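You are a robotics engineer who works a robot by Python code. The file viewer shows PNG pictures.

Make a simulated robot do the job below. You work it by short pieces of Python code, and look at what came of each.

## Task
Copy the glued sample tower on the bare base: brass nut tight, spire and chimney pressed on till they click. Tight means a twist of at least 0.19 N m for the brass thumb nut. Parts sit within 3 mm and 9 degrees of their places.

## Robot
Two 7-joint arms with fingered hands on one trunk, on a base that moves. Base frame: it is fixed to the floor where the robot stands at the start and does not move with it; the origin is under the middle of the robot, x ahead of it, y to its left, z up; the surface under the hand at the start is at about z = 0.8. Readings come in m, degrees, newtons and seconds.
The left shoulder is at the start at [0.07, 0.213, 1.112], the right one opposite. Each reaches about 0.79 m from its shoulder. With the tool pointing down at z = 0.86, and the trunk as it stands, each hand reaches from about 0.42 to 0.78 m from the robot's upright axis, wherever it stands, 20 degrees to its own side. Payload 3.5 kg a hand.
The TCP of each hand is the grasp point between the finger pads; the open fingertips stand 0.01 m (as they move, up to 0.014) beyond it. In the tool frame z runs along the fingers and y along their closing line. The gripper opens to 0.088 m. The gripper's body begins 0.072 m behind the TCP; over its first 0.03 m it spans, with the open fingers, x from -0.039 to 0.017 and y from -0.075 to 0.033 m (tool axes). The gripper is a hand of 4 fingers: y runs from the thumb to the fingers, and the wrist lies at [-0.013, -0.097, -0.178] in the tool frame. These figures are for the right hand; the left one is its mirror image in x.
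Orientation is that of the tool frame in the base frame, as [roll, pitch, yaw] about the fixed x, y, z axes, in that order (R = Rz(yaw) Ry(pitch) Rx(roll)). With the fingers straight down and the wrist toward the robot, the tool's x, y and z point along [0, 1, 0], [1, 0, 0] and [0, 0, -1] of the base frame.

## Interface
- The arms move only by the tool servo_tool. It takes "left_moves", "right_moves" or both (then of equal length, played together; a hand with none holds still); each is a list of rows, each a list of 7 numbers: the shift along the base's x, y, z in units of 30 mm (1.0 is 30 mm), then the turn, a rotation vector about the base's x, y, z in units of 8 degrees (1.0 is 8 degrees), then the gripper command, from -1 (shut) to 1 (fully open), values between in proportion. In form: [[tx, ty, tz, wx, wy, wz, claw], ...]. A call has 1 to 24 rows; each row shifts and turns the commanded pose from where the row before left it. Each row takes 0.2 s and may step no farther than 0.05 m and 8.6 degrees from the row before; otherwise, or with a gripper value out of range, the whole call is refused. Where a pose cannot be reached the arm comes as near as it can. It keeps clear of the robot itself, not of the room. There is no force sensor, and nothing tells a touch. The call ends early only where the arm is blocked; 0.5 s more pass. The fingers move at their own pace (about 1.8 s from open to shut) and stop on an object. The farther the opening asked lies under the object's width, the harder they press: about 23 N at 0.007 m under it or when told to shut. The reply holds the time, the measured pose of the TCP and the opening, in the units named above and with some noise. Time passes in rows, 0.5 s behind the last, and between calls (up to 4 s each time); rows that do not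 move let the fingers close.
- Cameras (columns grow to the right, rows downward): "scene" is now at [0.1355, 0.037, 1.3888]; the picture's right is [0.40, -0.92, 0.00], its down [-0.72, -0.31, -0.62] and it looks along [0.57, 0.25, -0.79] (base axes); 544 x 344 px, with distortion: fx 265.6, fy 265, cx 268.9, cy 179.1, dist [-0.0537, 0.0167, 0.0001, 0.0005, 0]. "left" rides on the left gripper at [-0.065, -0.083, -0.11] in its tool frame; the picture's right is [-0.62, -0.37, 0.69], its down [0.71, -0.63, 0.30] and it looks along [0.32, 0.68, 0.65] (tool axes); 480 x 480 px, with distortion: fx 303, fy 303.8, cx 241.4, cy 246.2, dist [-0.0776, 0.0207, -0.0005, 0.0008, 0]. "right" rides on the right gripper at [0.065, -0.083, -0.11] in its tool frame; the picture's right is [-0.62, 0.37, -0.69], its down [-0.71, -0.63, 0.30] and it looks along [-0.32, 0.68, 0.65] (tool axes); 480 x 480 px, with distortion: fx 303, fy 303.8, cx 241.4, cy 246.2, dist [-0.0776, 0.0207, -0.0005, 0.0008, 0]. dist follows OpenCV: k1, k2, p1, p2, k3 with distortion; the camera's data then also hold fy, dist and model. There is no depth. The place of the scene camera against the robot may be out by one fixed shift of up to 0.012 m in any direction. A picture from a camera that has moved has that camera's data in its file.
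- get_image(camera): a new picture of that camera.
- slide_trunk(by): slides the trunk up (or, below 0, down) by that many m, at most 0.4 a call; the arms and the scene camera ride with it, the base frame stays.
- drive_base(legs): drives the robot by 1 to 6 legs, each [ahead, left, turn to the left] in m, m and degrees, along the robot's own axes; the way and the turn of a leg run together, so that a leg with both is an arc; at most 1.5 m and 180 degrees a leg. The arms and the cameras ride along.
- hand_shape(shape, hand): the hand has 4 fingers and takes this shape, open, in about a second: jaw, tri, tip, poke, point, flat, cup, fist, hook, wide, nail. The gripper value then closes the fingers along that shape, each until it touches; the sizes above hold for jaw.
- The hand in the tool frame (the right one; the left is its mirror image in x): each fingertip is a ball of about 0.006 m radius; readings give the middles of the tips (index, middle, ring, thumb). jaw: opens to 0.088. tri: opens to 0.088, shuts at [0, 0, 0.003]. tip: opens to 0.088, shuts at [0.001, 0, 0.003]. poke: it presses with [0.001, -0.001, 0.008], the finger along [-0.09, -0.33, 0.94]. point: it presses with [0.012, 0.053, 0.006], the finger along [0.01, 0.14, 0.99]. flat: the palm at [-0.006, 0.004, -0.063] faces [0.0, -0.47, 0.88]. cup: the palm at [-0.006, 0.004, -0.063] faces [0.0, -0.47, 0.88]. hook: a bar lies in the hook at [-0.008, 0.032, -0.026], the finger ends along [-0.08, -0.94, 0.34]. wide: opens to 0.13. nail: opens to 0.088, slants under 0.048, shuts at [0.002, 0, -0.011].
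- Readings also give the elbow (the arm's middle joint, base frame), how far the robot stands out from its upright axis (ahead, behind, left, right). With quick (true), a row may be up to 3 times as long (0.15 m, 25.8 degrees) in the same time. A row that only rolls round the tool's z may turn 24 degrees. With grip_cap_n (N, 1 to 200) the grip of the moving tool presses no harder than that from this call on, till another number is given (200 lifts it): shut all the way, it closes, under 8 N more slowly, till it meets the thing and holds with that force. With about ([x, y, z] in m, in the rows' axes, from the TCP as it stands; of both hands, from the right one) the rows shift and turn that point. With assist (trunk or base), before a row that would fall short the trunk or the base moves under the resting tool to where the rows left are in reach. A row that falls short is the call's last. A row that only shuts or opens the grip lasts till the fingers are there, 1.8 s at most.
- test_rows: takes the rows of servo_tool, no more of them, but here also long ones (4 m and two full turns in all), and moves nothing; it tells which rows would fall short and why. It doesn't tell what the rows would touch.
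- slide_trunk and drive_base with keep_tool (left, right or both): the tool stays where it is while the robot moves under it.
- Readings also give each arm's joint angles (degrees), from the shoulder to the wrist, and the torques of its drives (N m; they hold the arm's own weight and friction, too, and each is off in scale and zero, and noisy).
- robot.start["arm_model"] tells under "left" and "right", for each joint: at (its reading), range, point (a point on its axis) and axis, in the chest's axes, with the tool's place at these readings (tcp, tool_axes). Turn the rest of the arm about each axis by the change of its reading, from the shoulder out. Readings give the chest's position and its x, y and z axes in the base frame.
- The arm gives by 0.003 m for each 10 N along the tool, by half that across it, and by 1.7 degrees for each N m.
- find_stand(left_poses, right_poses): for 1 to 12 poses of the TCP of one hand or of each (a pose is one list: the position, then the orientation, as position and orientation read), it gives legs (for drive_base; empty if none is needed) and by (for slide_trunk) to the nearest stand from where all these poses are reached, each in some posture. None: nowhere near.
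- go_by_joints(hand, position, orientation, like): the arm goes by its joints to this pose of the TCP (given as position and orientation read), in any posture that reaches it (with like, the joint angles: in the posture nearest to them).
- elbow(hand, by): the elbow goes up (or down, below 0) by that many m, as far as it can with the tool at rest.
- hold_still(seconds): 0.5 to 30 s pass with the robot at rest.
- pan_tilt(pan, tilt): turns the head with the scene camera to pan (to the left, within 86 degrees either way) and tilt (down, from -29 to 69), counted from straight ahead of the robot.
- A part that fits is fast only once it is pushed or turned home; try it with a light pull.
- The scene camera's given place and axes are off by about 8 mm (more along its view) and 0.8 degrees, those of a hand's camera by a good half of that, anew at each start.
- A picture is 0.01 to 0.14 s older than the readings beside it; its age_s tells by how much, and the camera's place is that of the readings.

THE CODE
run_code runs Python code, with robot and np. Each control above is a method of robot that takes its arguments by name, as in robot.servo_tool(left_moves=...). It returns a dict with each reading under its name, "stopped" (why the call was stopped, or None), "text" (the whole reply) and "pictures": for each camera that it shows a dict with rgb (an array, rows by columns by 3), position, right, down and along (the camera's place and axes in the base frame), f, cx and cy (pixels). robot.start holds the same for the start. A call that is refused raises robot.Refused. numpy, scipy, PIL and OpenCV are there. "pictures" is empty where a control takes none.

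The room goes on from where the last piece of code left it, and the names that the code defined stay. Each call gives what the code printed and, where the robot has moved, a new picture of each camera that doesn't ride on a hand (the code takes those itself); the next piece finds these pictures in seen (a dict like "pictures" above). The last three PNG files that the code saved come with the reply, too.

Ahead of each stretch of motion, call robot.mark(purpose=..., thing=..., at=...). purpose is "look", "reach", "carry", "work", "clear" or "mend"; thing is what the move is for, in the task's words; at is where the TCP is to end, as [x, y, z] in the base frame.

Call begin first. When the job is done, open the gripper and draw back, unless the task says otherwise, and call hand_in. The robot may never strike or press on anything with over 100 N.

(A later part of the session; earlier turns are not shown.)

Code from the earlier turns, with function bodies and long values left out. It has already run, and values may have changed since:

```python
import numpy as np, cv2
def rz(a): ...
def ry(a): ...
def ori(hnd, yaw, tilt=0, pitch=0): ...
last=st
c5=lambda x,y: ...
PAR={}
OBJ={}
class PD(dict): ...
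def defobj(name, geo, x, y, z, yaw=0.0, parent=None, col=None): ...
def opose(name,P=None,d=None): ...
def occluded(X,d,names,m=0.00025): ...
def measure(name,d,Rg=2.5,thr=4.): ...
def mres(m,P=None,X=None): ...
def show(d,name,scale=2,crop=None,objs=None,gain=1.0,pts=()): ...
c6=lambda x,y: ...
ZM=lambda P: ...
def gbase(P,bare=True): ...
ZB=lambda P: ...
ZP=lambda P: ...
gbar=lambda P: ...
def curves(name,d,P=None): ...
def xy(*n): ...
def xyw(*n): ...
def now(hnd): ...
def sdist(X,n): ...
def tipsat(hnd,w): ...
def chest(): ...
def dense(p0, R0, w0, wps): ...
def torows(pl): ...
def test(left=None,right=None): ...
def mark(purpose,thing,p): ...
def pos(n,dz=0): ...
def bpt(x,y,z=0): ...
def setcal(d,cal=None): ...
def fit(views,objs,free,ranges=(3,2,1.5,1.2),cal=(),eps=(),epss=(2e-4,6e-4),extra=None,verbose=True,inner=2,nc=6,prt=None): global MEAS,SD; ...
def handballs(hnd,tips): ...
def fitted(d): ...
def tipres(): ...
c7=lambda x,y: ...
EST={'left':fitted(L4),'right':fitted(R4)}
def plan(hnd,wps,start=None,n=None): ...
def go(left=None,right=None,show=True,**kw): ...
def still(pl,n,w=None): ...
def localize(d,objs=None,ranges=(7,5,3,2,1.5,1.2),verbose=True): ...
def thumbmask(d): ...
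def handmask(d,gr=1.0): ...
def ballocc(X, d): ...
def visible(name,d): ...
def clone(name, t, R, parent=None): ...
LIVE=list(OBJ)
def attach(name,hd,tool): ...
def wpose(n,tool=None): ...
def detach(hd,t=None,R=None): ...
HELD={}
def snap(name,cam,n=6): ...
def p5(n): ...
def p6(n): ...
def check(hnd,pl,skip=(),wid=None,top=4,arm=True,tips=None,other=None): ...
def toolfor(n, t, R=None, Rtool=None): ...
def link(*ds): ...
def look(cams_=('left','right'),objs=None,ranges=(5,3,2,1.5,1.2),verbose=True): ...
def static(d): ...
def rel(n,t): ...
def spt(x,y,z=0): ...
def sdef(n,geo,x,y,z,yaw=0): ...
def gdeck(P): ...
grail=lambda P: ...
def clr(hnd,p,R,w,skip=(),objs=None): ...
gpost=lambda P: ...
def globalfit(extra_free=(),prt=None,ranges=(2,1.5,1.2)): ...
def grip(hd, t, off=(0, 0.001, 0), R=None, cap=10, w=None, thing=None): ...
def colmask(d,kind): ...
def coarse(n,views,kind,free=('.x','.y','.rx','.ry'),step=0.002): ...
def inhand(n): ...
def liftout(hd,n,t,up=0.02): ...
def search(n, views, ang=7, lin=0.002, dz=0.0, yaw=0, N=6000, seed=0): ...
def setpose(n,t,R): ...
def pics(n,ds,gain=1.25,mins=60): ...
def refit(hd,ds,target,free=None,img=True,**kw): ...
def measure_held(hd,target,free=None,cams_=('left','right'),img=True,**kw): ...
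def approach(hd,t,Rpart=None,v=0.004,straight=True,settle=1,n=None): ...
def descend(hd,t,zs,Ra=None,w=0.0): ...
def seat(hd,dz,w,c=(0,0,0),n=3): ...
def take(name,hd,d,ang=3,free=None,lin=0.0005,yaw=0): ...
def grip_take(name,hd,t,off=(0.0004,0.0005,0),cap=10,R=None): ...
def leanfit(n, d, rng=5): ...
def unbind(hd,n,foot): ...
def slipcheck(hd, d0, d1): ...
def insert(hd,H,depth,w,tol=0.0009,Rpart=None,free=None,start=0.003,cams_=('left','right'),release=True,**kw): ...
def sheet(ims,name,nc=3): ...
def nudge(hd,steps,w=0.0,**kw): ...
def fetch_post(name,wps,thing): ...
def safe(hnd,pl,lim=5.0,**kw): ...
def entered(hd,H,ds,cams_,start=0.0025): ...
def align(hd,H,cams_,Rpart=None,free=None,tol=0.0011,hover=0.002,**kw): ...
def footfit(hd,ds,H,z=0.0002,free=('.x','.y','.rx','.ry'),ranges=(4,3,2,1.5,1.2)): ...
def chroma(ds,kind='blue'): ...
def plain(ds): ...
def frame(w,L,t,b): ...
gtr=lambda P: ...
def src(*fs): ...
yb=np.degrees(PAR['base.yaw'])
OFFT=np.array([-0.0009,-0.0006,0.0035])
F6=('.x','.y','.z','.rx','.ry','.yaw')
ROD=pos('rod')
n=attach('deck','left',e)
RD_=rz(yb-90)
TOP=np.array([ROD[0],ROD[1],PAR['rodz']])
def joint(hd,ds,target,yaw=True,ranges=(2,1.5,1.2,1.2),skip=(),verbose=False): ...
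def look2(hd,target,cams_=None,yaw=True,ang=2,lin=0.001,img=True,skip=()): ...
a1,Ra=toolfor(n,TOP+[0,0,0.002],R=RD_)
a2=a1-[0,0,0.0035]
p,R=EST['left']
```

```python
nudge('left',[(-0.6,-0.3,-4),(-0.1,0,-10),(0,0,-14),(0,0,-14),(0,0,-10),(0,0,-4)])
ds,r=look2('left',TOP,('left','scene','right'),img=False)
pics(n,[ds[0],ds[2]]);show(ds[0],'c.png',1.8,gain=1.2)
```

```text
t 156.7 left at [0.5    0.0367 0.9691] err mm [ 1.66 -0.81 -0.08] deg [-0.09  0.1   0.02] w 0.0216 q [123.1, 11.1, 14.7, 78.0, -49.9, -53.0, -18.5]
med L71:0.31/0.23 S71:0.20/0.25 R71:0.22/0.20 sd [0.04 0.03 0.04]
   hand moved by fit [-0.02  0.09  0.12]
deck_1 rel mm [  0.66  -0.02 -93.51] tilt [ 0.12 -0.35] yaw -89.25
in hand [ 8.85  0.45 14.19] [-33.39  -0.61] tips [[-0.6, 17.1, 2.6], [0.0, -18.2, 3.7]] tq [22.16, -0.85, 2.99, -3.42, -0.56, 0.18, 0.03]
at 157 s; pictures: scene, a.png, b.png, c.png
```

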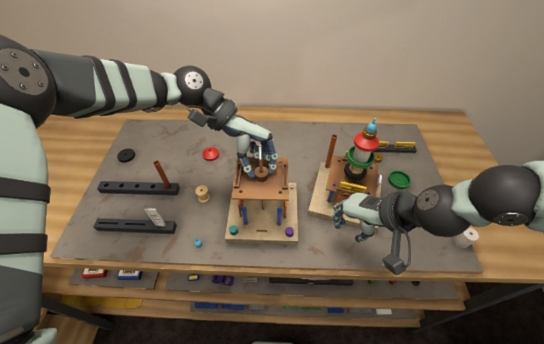

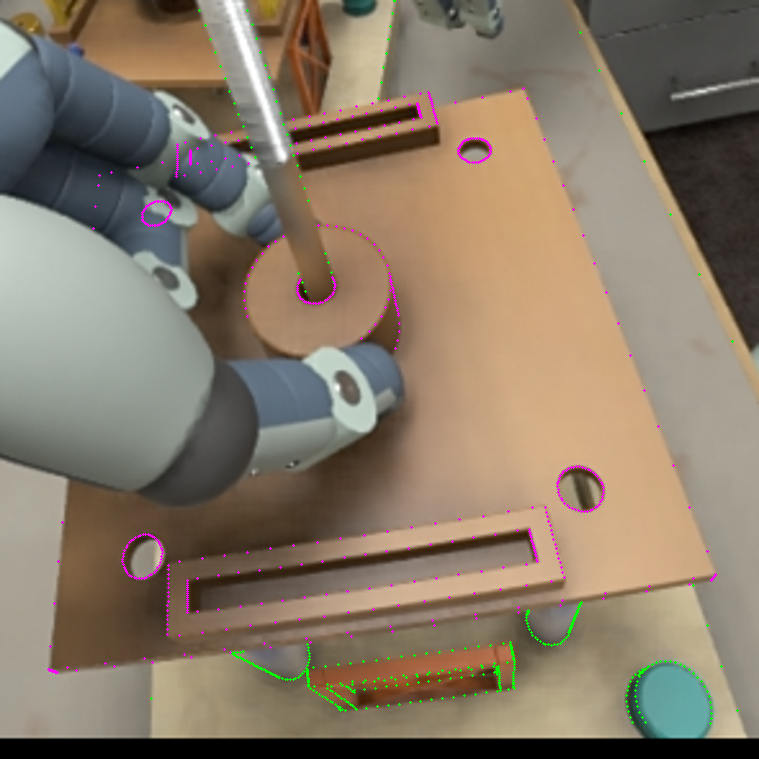

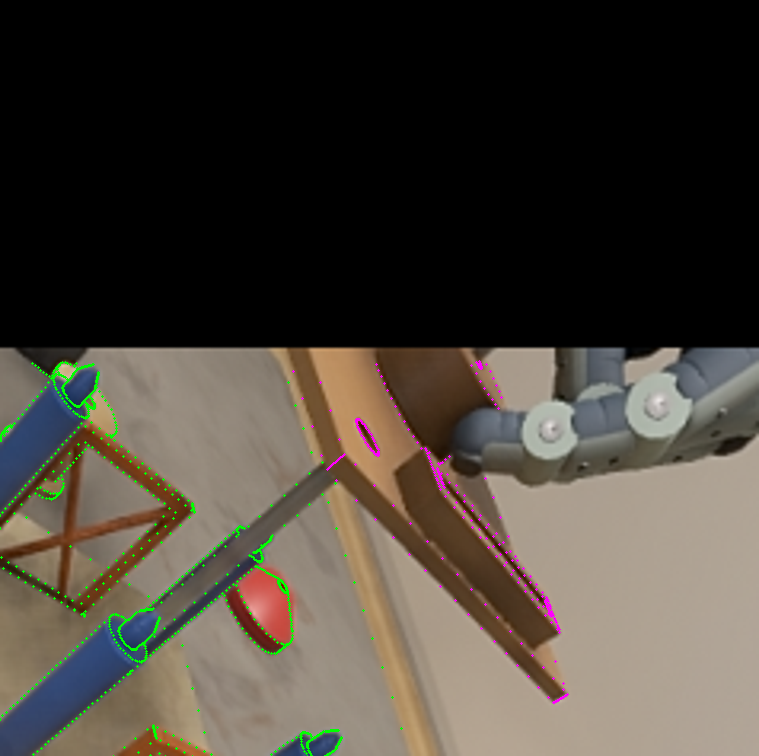

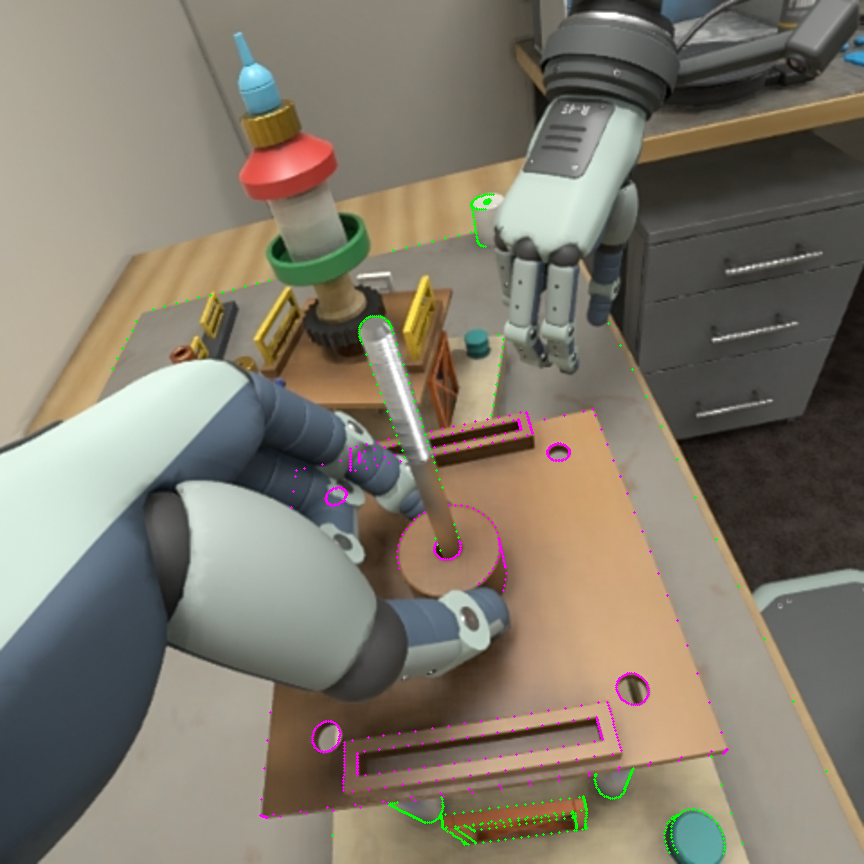

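```python
nudge('left',[(-0.6,0,-5),(-0.1,0,-12),(0,0,-13),(0,0,-9),(0,0,-4)])
ds,r=look2('left',TOP,('left','scene','right'),img=False)
pics(n,[ds[0],ds[2]])
t,R=wpose(n)
for pn in ['p1_2','p2_2','p3_4','p4_2']:
    tp_,Rp_=opose(pn);q=R.T@(tp_+Rp_@[0,0,0.076]-t);print(pn,np.round(q*1e3,1),np.round(np.degrees(Rp_[:2,2]),2))
```

```text
t 158.0 left at [0.4982 0.0366 0.9268] err mm [-1.03 -0.6   0.33] deg [-0.01  0.08  0.11] w 0.0216 q [118.8, 9.5, 12.3, 78.1, -49.5, -49.0, -22.9]
med L72:0.22/0.21 S72:0.18/0.23 R72:0.24/0.22 sd [0.03 0.03 0.04]
   hand moved by fit [-0.04  0.04 -0.41]
deck_1 rel mm [  -0.73   -0.23 -135.84] tilt [ 0.05 -0.18] yaw -89.41
in hand [ 9.21  0.59 14.  ] [-33.45  -0.81] tips [[-0.6, 17.1, 2.6], [0.0, -18.2, 3.7]] tq [22.16, -1.05, 2.28, -2.16, -0.66, -0.01, -0.03]
p1_2 [37.8 38.6 -9.7] [0. 0.]
p2_2 [ 37.5 -37.3  -9.8] [0. 0.]
p3_4 [-38.8  39.4 -11.2] [0.37 0.51]
p4_2 [-38.4 -37.  -10. ] [0. 0.]
at 158 s; pictures: scene, a.png, b.png
```

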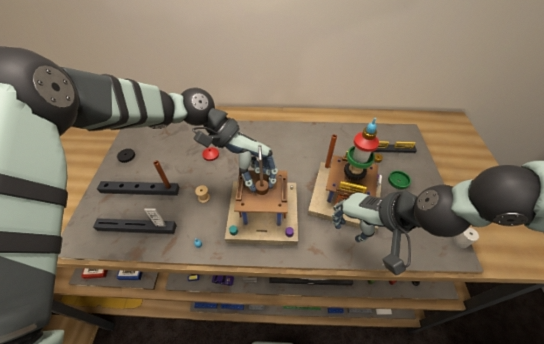

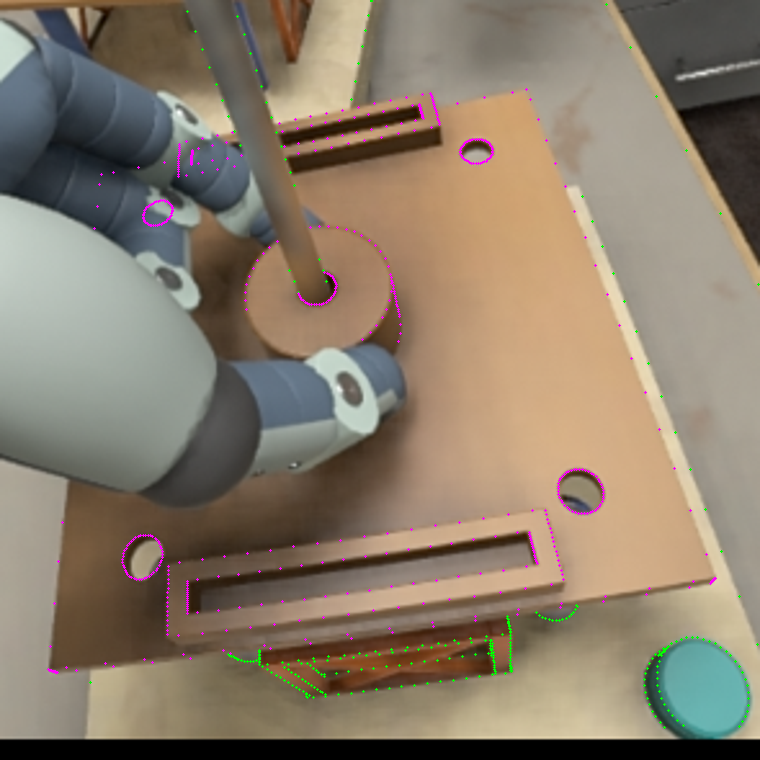

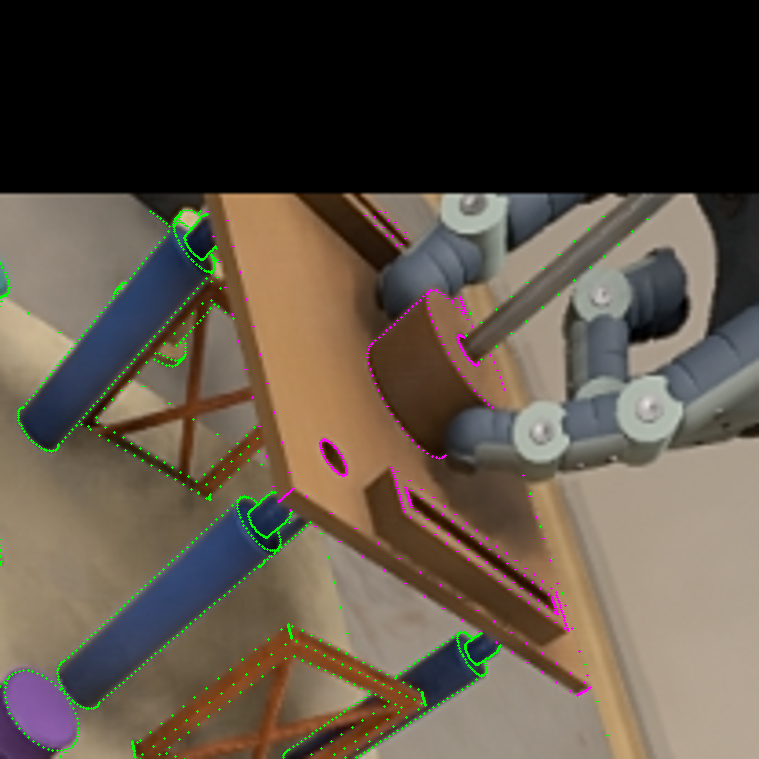

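```python
nudge('left',[(0.5,0.1,-4),(0,0,-3.5),(0,0,-2.5),(0,0,-2.2)])
SEAT=ROD+[0,0,0.0583]
ds,r=look2('left',SEAT,('left','scene','right'),img=False)
pics(n,[ds[0],ds[2]])
```

```text
t 159.1 left at [0.4994 0.0349 0.9144] err mm [ 0.75 -2.24 -0.61] deg [0.   0.01 0.  ] w 0.0217 q [117.1, 9.1, 12.1, 77.2, -49.3, -48.5, -23.7]
med L73:0.25/0.20 S73:0.20/0.18 R73:0.17/0.19 sd [0.03 0.03 0.04]
   hand moved by fit [-0.04  0.05 -0.18]
deck_1 rel mm [-0.66 -0.36  4.89] tilt [ 0.48 -1.16] yaw -87.27
in hand [ 8.53  0.11 14.04] [-33.35   0.24] tips [[-0.6, 17.1, 2.6], [-1.4, -17.9, 2.6]] tq [22.23, -1.06, 2.69, -2.61, -0.67, 0.21, -0.02]
at 159 s; pictures: scene, a.png, b.png
```

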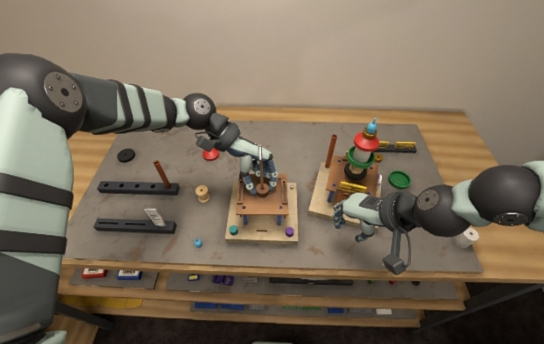

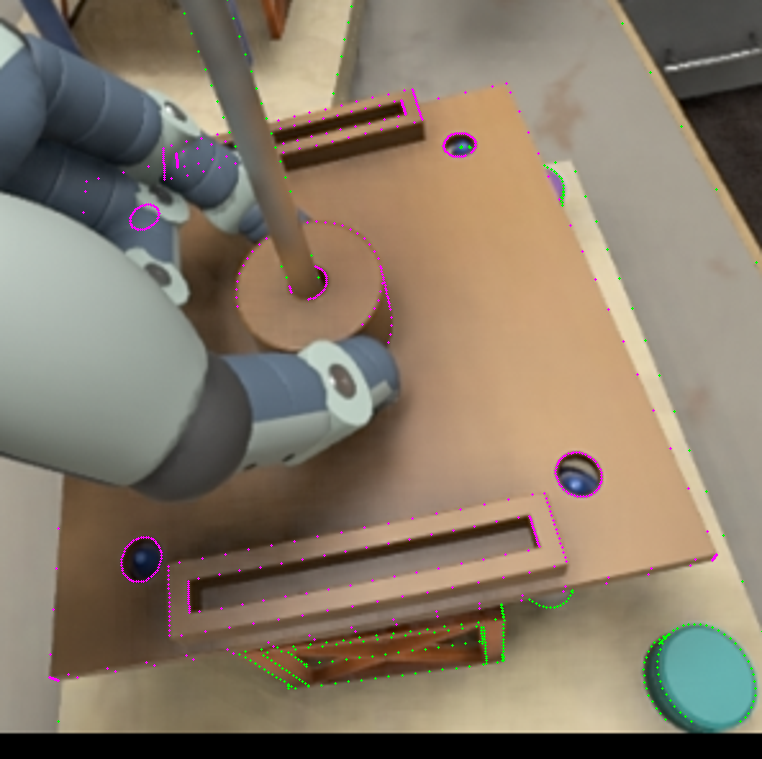

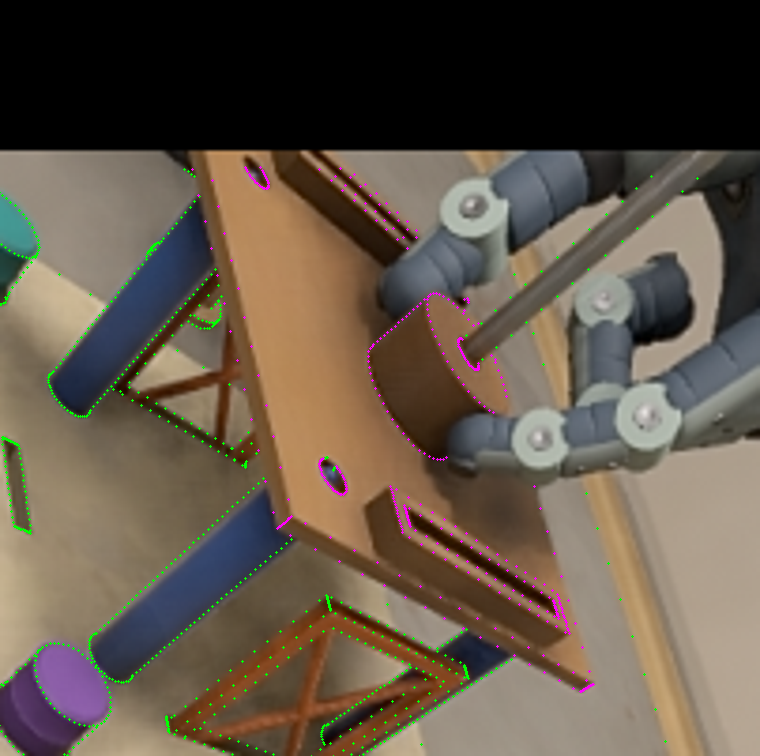

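```python
nudge('left',[(0.3,0.3,-2),(0.1,0,-1.6),(0,0,-1.3),(0,0,0)])
ds,r=look2('left',SEAT,('left','scene','right'),img=False)
pics(n,[ds[0],ds[2]])
```

```text
t 160.1 left at [0.5002 0.0369 0.9105] err mm [ 0.87 -0.01  0.04] deg [-0.02 -0.08  0.  ] w 0.0219 q [116.3, 9.2, 11.9, 76.7, -49.4, -48.4, -24.2]
med L74:0.27/0.21 S74:0.20/0.21 R74:0.19/0.18 sd [0.03 0.03 0.04]
   hand moved by fit [-0.01  0.02  0.02]
deck_1 rel mm [ 0.07  0.54 -0.19] tilt [-0.1  -0.02] yaw -88.24
in hand [ 8.39  0.51 13.84] [-33.48  -0.93] tips [[-0.6, 17.1, 2.6], [-1.4, -17.9, 2.6]] tq [21.2, -0.75, 2.16, -2.84, -0.37, 0.0, 0.0]
at 160 s; pictures: scene, a.png, b.png
```

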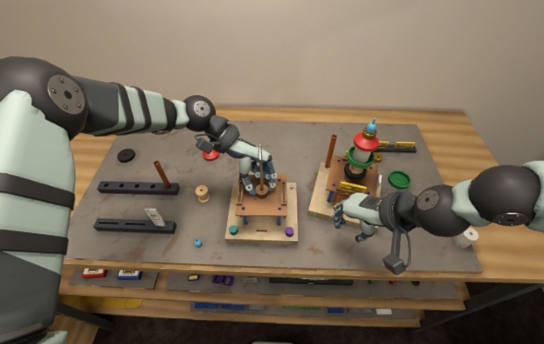

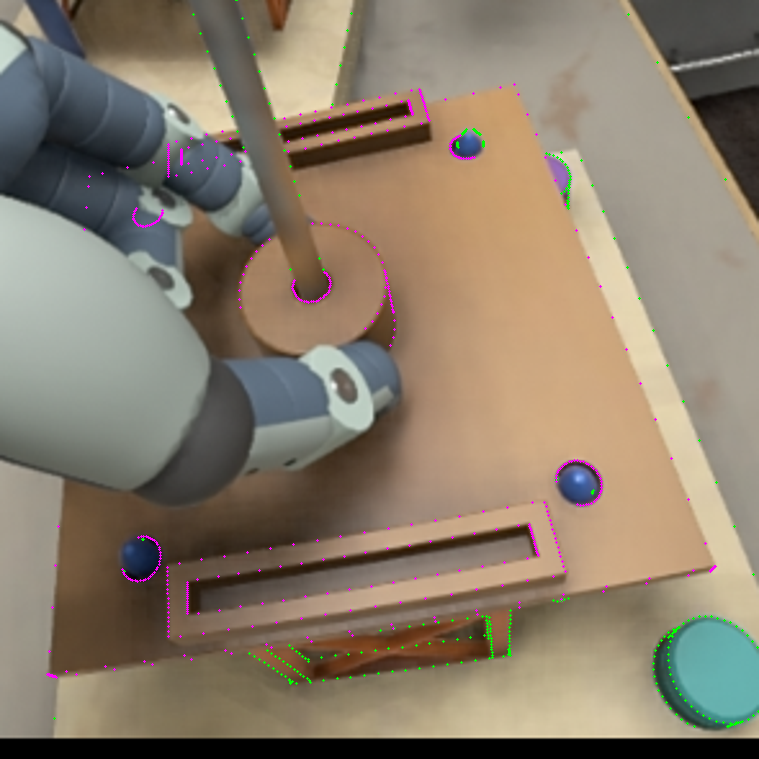

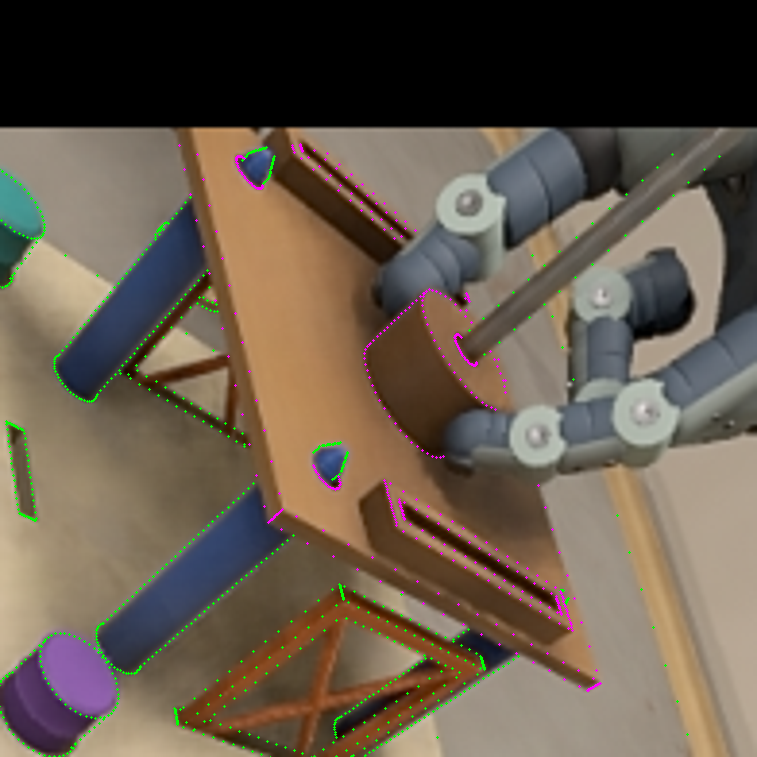

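```python
p,R=EST['left'];c=wpose(n)[0];Q=rz(-1.2);p1=c+Q@(p-c)+[0,-0.0003,-0.0002]
go(left=[(p,R,0.),(p1,Q@R,0.),(p1,Q@R,0.04)])
m=detach('left',SEAT-[0,0,0.0002],rz(-89.2));DECK=m
ds=look(('left','right'),verbose=False);fit(ds,[m],p6(m),ranges=(2,1.5,1.2));rel(m,SEAT);print(last['left_fingertips'])
e=EST['left'][0];Rg=ori('left',0.3,0);t,R=opose('lad');print(OBJ['lad']['geo'](PAR)[:4]);Ll=OBJ['lad']['geo'](PAR)[0][6];tp=t+R@[0,0,Ll-0.002];g=tp-Rg@OFFT
pl=plan('left',[dict(p=e+[0.008,0.003,0.024],v=0.014,r=0.008),dict(p=e+[0.045,0.03,0.04],v=0.025,r=0.02),dict(p=[0.50,0.18,0.965],R=ori('left',-35,18),w=0.03,v=0.045,r=0.05),dict(p=g+[0,-0.004,0.035],R=Rg,w=0.022,v=0.04,r=0.025),dict(p=g+[0,0,0.012],v=0.02,r=0.008),dict(p=g+[0,0,0.0008],v=0.012)])
pl=still(pl,1);check('left',pl,top=6);test(left=pl)
```

```text
t 161.7 left at [0.4988 0.0371 0.9106] err mm [-0.71 -0.55  0.75] deg [-0.03  0.01  0.27] w 0.04 q [115.9, 9.1, 12.2, 76.0, -49.7, -49.4, -24.3]
med|r| L75:0.21/492 R75:0.21/504
deck_10.x=0.07(0.02)  deck_10.y=0.13(0.02)  deck_10.z=-0.05(0.02)  deck_10.rx=0.08(0.04)  deck_10.ry=-0.03(0.03)  deck_10.yaw=0.33(0.03)
deck_10 rel mm [ 0.13 -0.06 -0.25] tilt [-0.08  0.03] yaw -88.87
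[[0.0001, 0.0262, 0.0044], [0.0073, -0.003, -0.04], [0.0204, -0.0066, -0.0481], [0.0001, -0.0261, 0.0028]]
[('box', np.float64(-0.0018991298582573298), np.float64(0.0018991298582573298), np.float64(-0.011895851665542762), np.float64(0.011895851665542762), 0, np.float64(0.08580124313417127))]
left rows 18 margin 5 err 0.0000 [('deck_10', 4.2, 0, 21), ('lad', 8.6, 16, 10), ('rod', 15.9, 1, 21), ('p1_2', 23.3, 0, 18), ('p4_2', 25.0, 0, 10), ('tr2_2', 26.9, 0, 10)]
left every row is in reach
left fingertips at the last pose, as now bent (base frame): [[0.334, 0.43, 0.9], [0.305, 0.425, 0.945], [0.296, 0.437, 0.952], [0.285, 0.409, 0.901]]
at 162 s; pictures: scene
```

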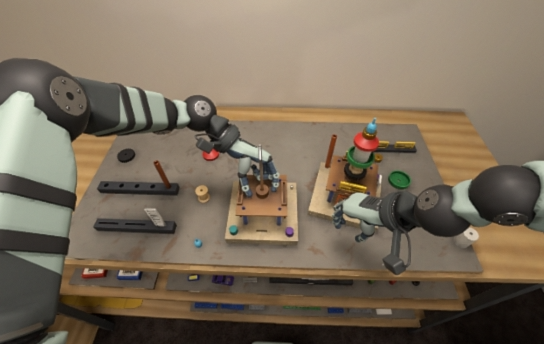

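```python
mark('reach','ladder',g)
go(left=pl)
d,=look(('left',));fit([d],['lad'],['lad.y','lad.rx','lad.ry','lad.yaw'],ranges=(2,1.5,1.2));pics('lad',[d])
t,R=opose('lad');tp=t+R@[0,0,Ll-0.002];print(EST['left'][1].T@(tp-EST['left'][0])*1e3,last['left_fingertips'])
```

```text
t 165.8 left at [0.4489 0.2686 0.904 ] err mm [ 1.44 -2.36  0.23] deg [ 0.32  0.17 -0.1 ] w 0.0244 q [150.6, -0.4, -23.5, 139.1, -23.0, 22.0, -18.5]
L76 med 0.15 n 954 eps [-0.7  0.9  0.   0.2 -0.4 -2. ] sd [0.08 0.06 0.05 0.26 0.33 0.19]
    left fit-plan mm [ 1.13 -1.31  0.41] deg [ 0.25  0.11 -0.03]
med|r| L76:0.13/69
lad.y=270.13(0.13)  lad.rx=0.16(0.12)  lad.ry=0.01(0.03)  lad.yaw=-0.03(0.34)
[ 0.2431 -1.7001  4.711 ] [[0.0, 0.0165, 0.0029], [0.007, -0.0033, -0.0394], [0.0212, -0.0063, -0.0464], [-0.0001, -0.0183, 0.0015]]
at 166 s; pictures: scene, a.png
```

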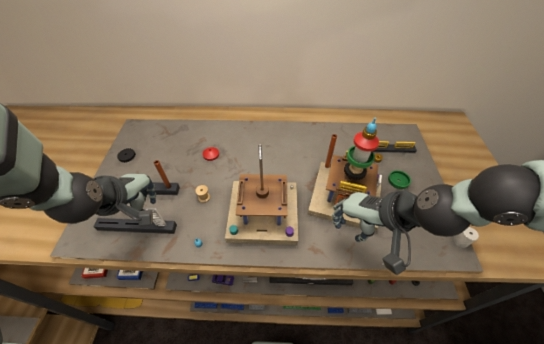

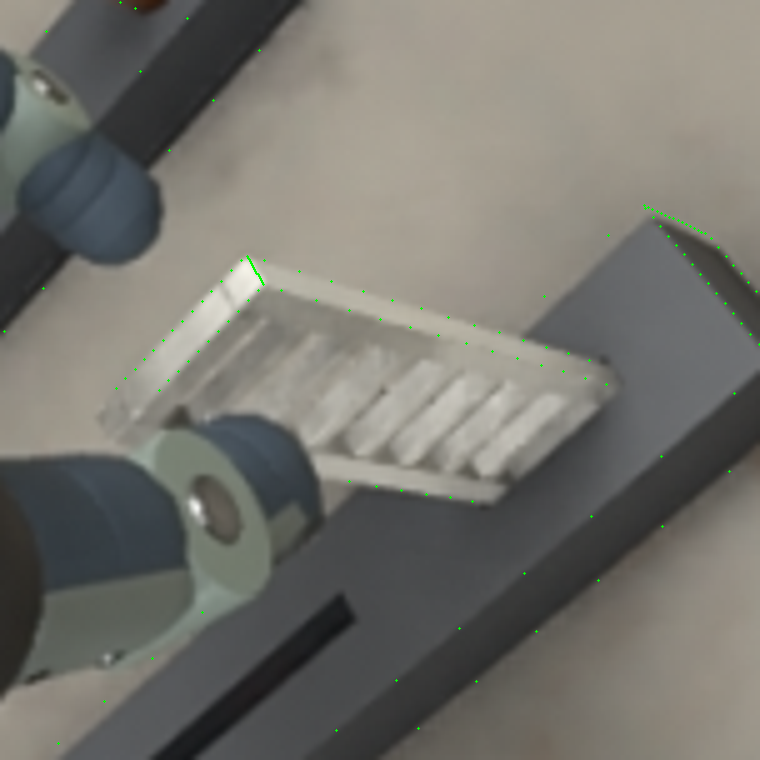

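```python
n,d=grip_take('lad','left',tp,off=(-0.0002,-0.0005,0.0033),cap=5)
fit([d],[n],[n+'.rx',n+'.ry',n+'.yaw',n+'.y'],ranges=(2,1.5,1.2));inhand(n);pics(n,[d])
H=bpt(-PAR['lo'],0);RP=rz(yb)
a,Ra=toolfor(n,H+[-0.003,0,0.008],R=RP);e=EST['left'][0]
pl=plan('left',[dict(p=e+[0,0,0.026],v=0.012,r=0.004),dict(p=[0.442,0.25,0.958],v=0.03,r=0.02),dict(p=[0.424,0.07,0.958],R=Ra,v=0.045,r=0.02),dict(p=a+[-0.006,0.002,0.014],v=0.025,r=0.008),dict(p=a,v=0.01)])
pl=still(pl,1);check('left',pl,top=6,skip=('rack2',));test(left=pl)
```

```text
t 167.9 left at [0.4472 0.2698 0.9035] err mm [-0.21 -0.32  0.71] deg [ 0.04 -0.02  0.06] w 0.0025 q [150.5, -0.1, -23.6, 139.4, -23.2, 22.5, -19.0]
[[-0.0006, 0.0039, 0.0034], [0.0065, -0.0032, -0.0416], [0.0203, -0.0055, -0.0482], [0.0003, -0.0083, 0.002]]
L77 med 0.15 n 873 eps [0.4 0.6 0.1 0.3 0.8 0.7] sd [0.1  0.08 0.05 0.31 0.4  0.2 ]
    left fit-plan mm [-0.7  -0.17  0.09] deg [0.03 0.02 0.01]
lad_1 origin in hand [-0.21  0.36 87.19] axis at tips [-0.04  0.2 ] lean [ 0.12 -0.11]
med|r| L77:0.15/64
lad_1.rx=-0.20(0.13)  lad_1.ry=-0.92(0.05)  lad_1.yaw=-0.69(0.37)  lad_1.y=-0.16(0.14)
lad_1 origin in hand [-0.37  0.36 87.19] axis at tips [ 0.11 -1.15] lean [ 0.33 -1.03]
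left rows 13 margin 1 err 0.0000 [('deck_10', 6.5, 11, 'part'), ('base', 8.0, 11, 'part'), ('mat', 14.0, 1, 'part'), ('teal_2', 19.7, 8, 'part'), ('rod', 25.1, 11, 11), ('p4_2', 26.4, 9, 'part')]
left every row is in reach
left fingertips at the last pose, as now bent (base frame): [[0.395, 0.201, 0.927], [0.386, 0.206, 0.971], [0.378, 0.218, 0.978], [0.383, 0.197, 0.928]]
at 168 s; pictures: scene, a.png
```

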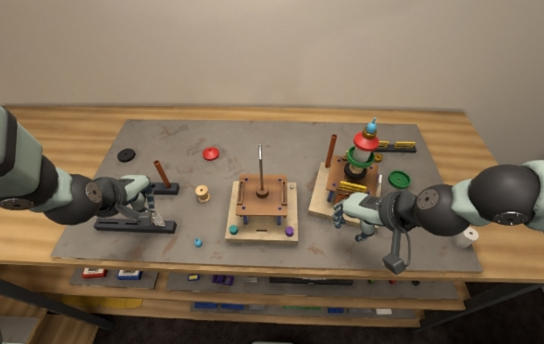

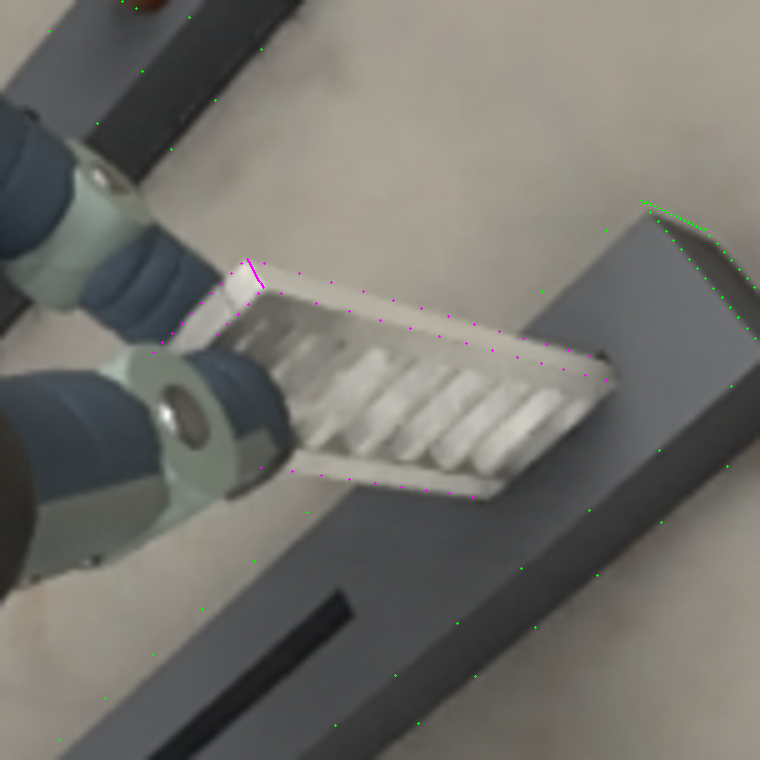

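```python
mark('carry','ladder',a+[0.003,0,-0.02])
go(left=pl)
ds=measure_held('left',H,free=F6,ang=6,lin=0.001,yaw=8)
```

```text
t 170.8 left at [0.4383 0.0363 0.9296] err mm [-0.28 -0.05 -1.28] deg [-0.15 -0.23 -0.08] w 0.0001 q [155.9, -11.5, 41.2, 131.9, 30.8, 6.5, 36.7]
L78 med 0.19 n 1432 eps [-0.1  0.5 -0.2 -0.6  0.1 -0.5] sd [0.07 0.05 0.05 0.21 0.3  0.16]
    left fit-plan mm [-0.82  0.36 -1.26] deg [-0.16 -0.21 -0.04]
R78 med 0.18 n 1515 eps [ 0.3  0.2 -0.3 -0.4  1.2  0.3] sd [0.09 0.09 0.05 0.29 0.34 0.17]
    right fit-plan mm [-0.08 -0.14 -0.21] deg [ 0.   -0.04 -0.04]
med|r| L78:0.17/101 R78:0.26/85
lad_1.x=0.01(0.08)  lad_1.y=-0.30(0.12)  lad_1.z=-0.41(0.16)  lad_1.rx=-0.08(0.11)  lad_1.ry=-0.15(0.07)  lad_1.yaw=0.00(0.20)
lad_1 origin in hand [ 0.67 -4.02 87.55] axis at tips [-0.14 -2.15] lean [-0.54  1.27]
lad_1 rel mm [-7.9   1.06  6.44] tilt [ 2.1  -0.67] yaw -2.68
[[-0.0011, 0.0029, 0.0037], [0.0073, -0.0021, -0.0477], [0.0215, -0.0043, -0.0546], [-0.0009, -0.0087, 0.0031]]
at 171 s; pictures: scene, a.png, b.png
```

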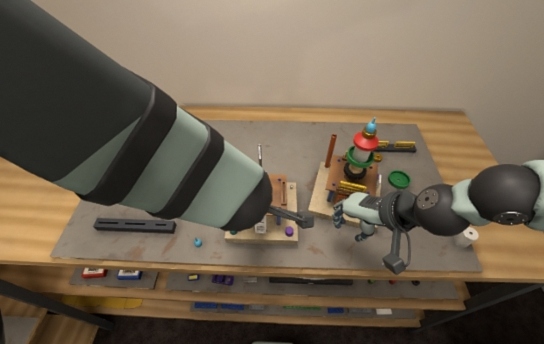

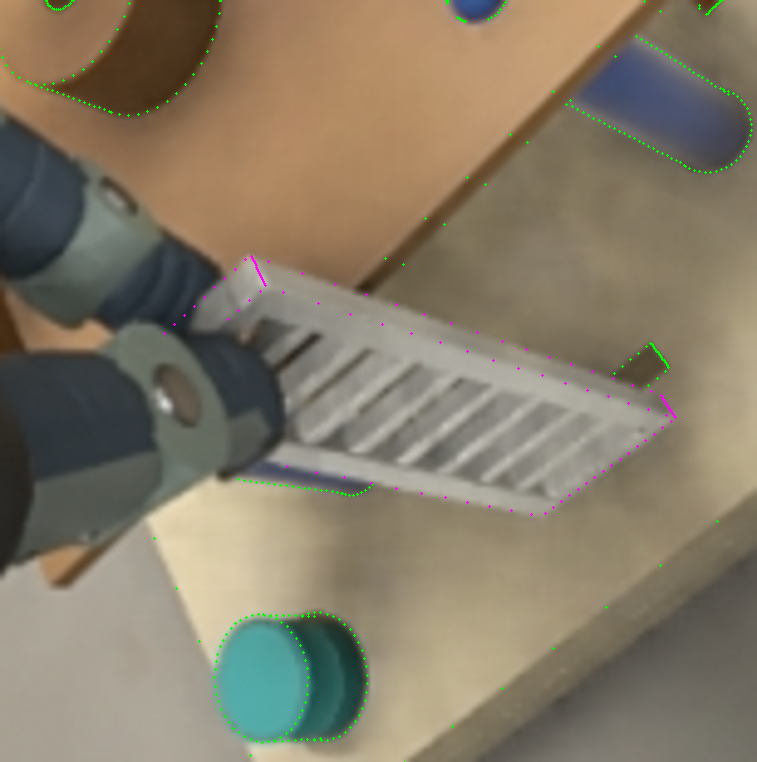

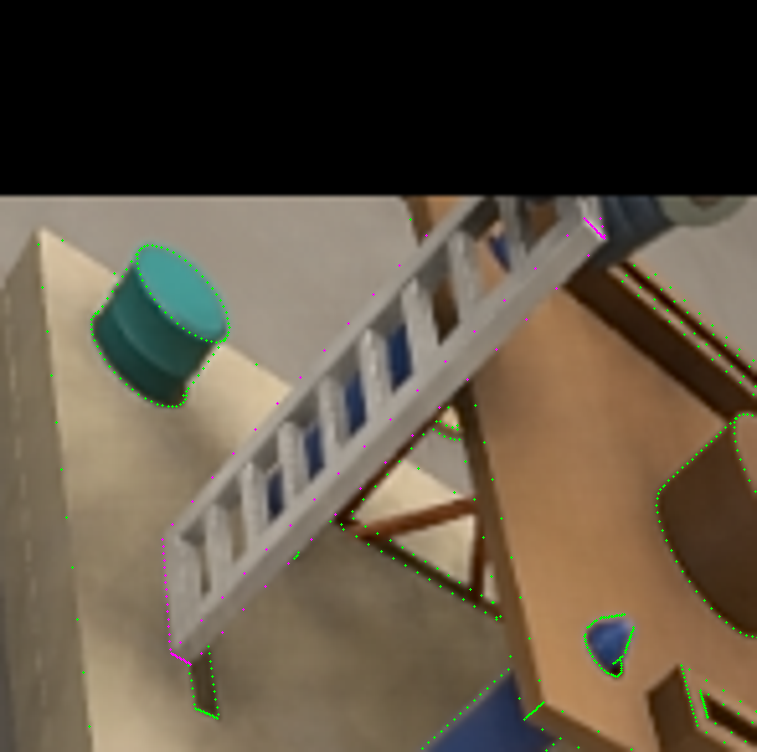

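```python
approach('left',H+[-0.0002,0,0.003],Rpart=ry(-0.3)@RP,n=3)
ds=measure_held('left',H,free=F6,ang=1,lin=0.0005,yaw=2)
```

```text
t 171.7 left at [0.4398 0.0352 0.9265] err mm [-1.97 -1.56  0.16] deg [-0.12  0.12  0.06] w 0.0001 q [152.4, -10.4, 44.9, 132.1, 38.8, 8.8, 41.7]
L79 med 0.20 n 1454 eps [-1.5  0.1  0.5 -0.2  1.4  1.1] sd [0.07 0.05 0.05 0.21 0.3  0.16]
    left fit-plan mm [-1.34 -0.41  0.69] deg [-0.13  0.21 -0.01]
R79 med 0.17 n 1522 eps [ 0.5  0.2 -0.4 -0.4  1.5  0.3] sd [0.09 0.09 0.05 0.29 0.35 0.16]
    right fit-plan mm [ 0.12  0.02 -0.07] deg [ 0.   -0.01 -0.01]
med|r| L79:0.23/103 R79:0.22/102
lad_1.x=-0.30(0.08)  lad_1.y=-0.25(0.12)  lad_1.z=0.05(0.13)  lad_1.rx=-0.12(0.10)  lad_1.ry=0.29(0.07)  lad_1.yaw=-0.12(0.21)
lad_1 origin in hand [ 0.81 -4.39 87.49] axis at tips [-0.24 -1.96] lean [-0.71  1.64]
lad_1 rel mm [-2.23 -0.5   3.75] tilt [ 0.3  -0.01] yaw 0.63
[[-0.0011, 0.0029, 0.0037], [0.0073, -0.0021, -0.0477], [0.0215, -0.0043, -0.0546], [-0.0009, -0.0087, 0.0031]]
at 172 s; pictures: scene, a.png, b.png
```

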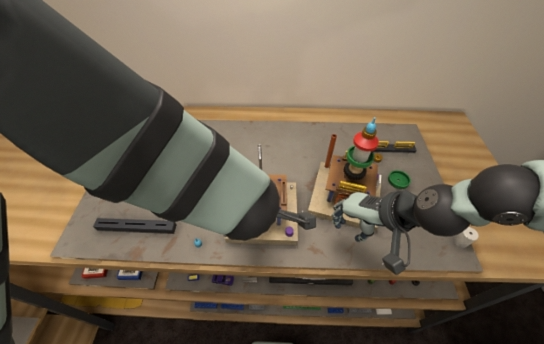

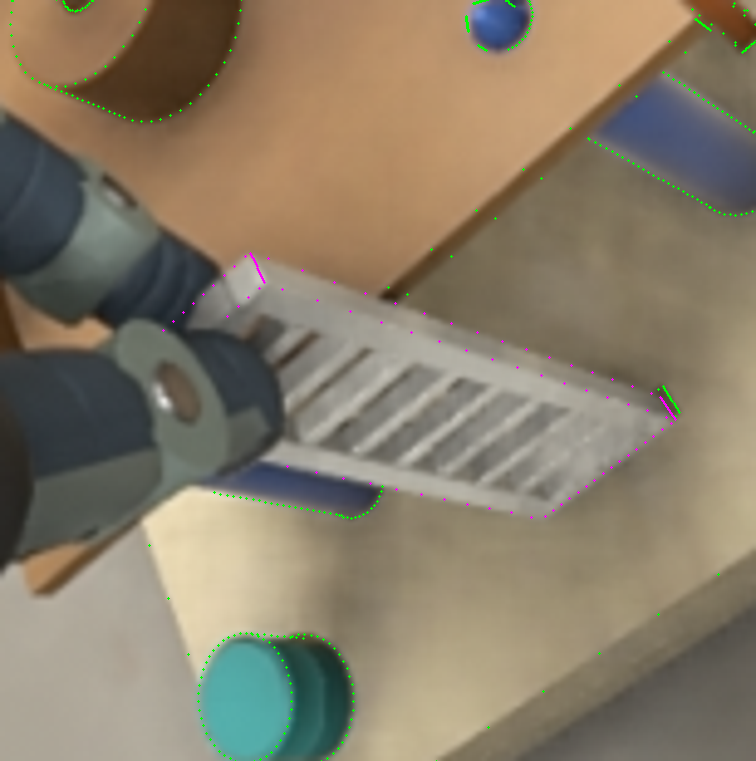

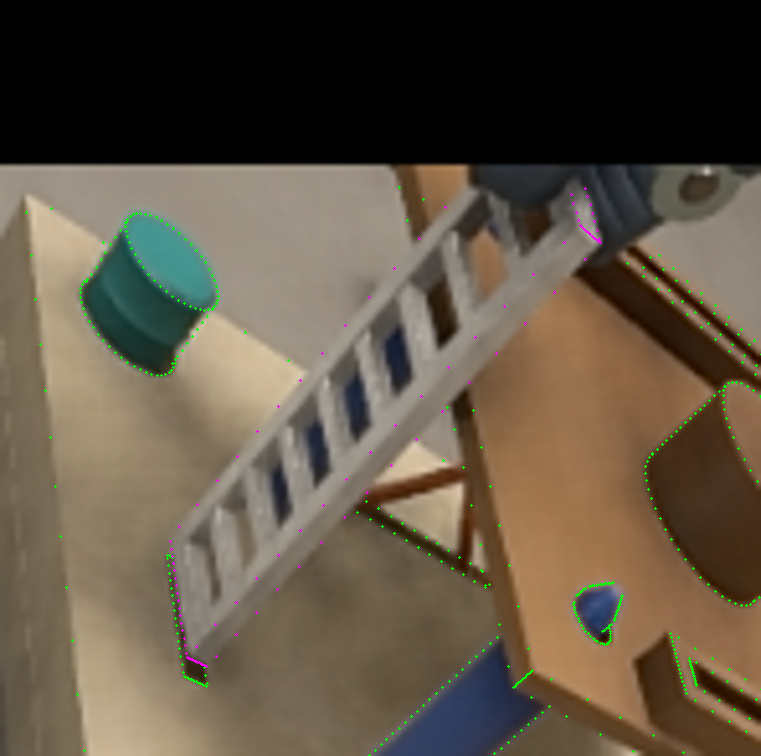

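```python
nudge('left',[(1.4,0.3,-1.0),(0.6,0.15,-1.2),(0,0,0)])
d0=ds;ds=look();slipcheck('left',d0[0],ds[0]);r=rel(n,H);pics(n,ds);print(last['left_joint torques'])
```

```text
t 172.4 left at [0.444  0.0368 0.9269] err mm [1.49 0.07 2.  ] deg [-0.02 -0.19  0.02] w 0.0001 q [149.4, -8.1, 46.3, 131.5, 42.6, 9.6, 40.4]
L80 med 0.18 n 1499 eps [-0.3  0.4  0.5 -0.7  0.9  0.6] sd [0.07 0.04 0.04 0.21 0.29 0.16]
    left fit-plan mm [1.55 0.71 1.66] deg [-0.01 -0.12  0.02]
R80 med 0.19 n 1572 eps [ 0.7  0.1 -0.4 -0.1  0.5 -0.2] sd [0.1  0.09 0.05 0.29 0.35 0.16]
    right fit-plan mm [0.18 0.11 0.25] deg [-0.02  0.02  0.06]
slip px median 0.09 75% 0.22 n 98
lad_1 rel mm [1.51 0.64 3.21] tilt [0.17 0.  ] yaw 0.65
[12.63, 4.56, 1.02, -2.22, 0.38, 0.33, -0.03]
at 172 s; pictures: scene, a.png, b.png
```

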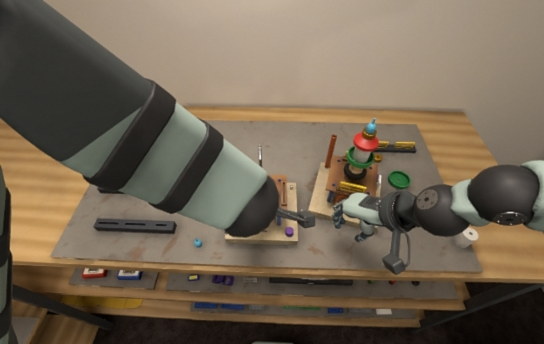

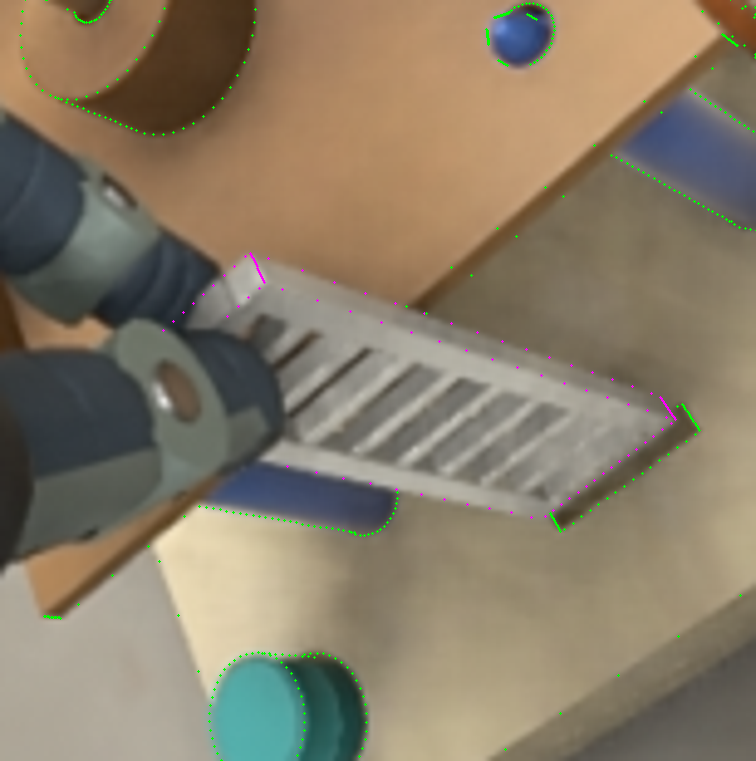

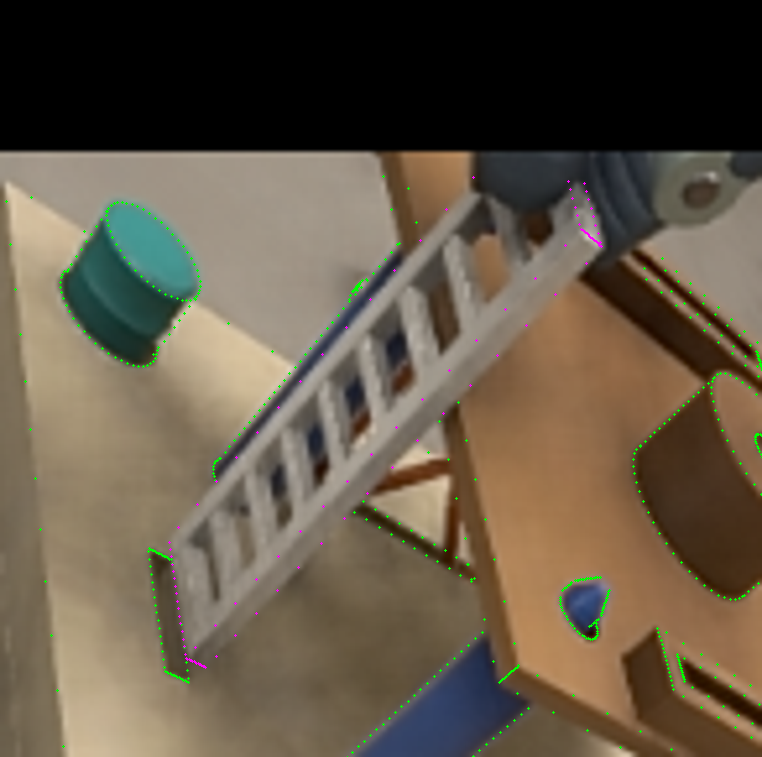

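```python
nudge('left',[(-1.2,-0.5,-0.8),(0,0,-0.8),(0,0,0)])
d0=ds;ds=look();slipcheck('left',d0[0],ds[0]);r=rel(n,H);pics(n,ds);print(last['left_joint torques'])
```

```text
t 173.2 left at [0.4423 0.0363 0.9248] err mm [-0.53 -0.63 -0.12] deg [ 0.02 -0.01  0.03] w 0.0001 q [149.2, -8.6, 46.4, 131.5, 42.6, 9.8, 40.9]
L81 med 0.19 n 1446 eps [-0.  -0.6  0.9  0.1  0.4  0.6] sd [0.07 0.04 0.05 0.21 0.3  0.16]
    left fit-plan mm [ 0.53 -0.69 -0.49] deg [0.03 0.01 0.  ]
R81 med 0.18 n 1556 eps [ 0.5  0.4 -0.3 -0.2  0.8  0.3] sd [0.1  0.09 0.05 0.29 0.35 0.16]
    right fit-plan mm [-0.21 -0.26 -0.21] deg [ 0.03  0.01 -0.04]
slip px median 0.04 75% 0.09 n 97
lad_1 rel mm [ 0.82 -0.51  1.12] tilt [ 0.18 -0.02] yaw 0.65
[12.28, 4.45, 1.02, -2.18, 0.44, 0.35, 0.02]
at 173 s; pictures: scene, a.png, b.png
```

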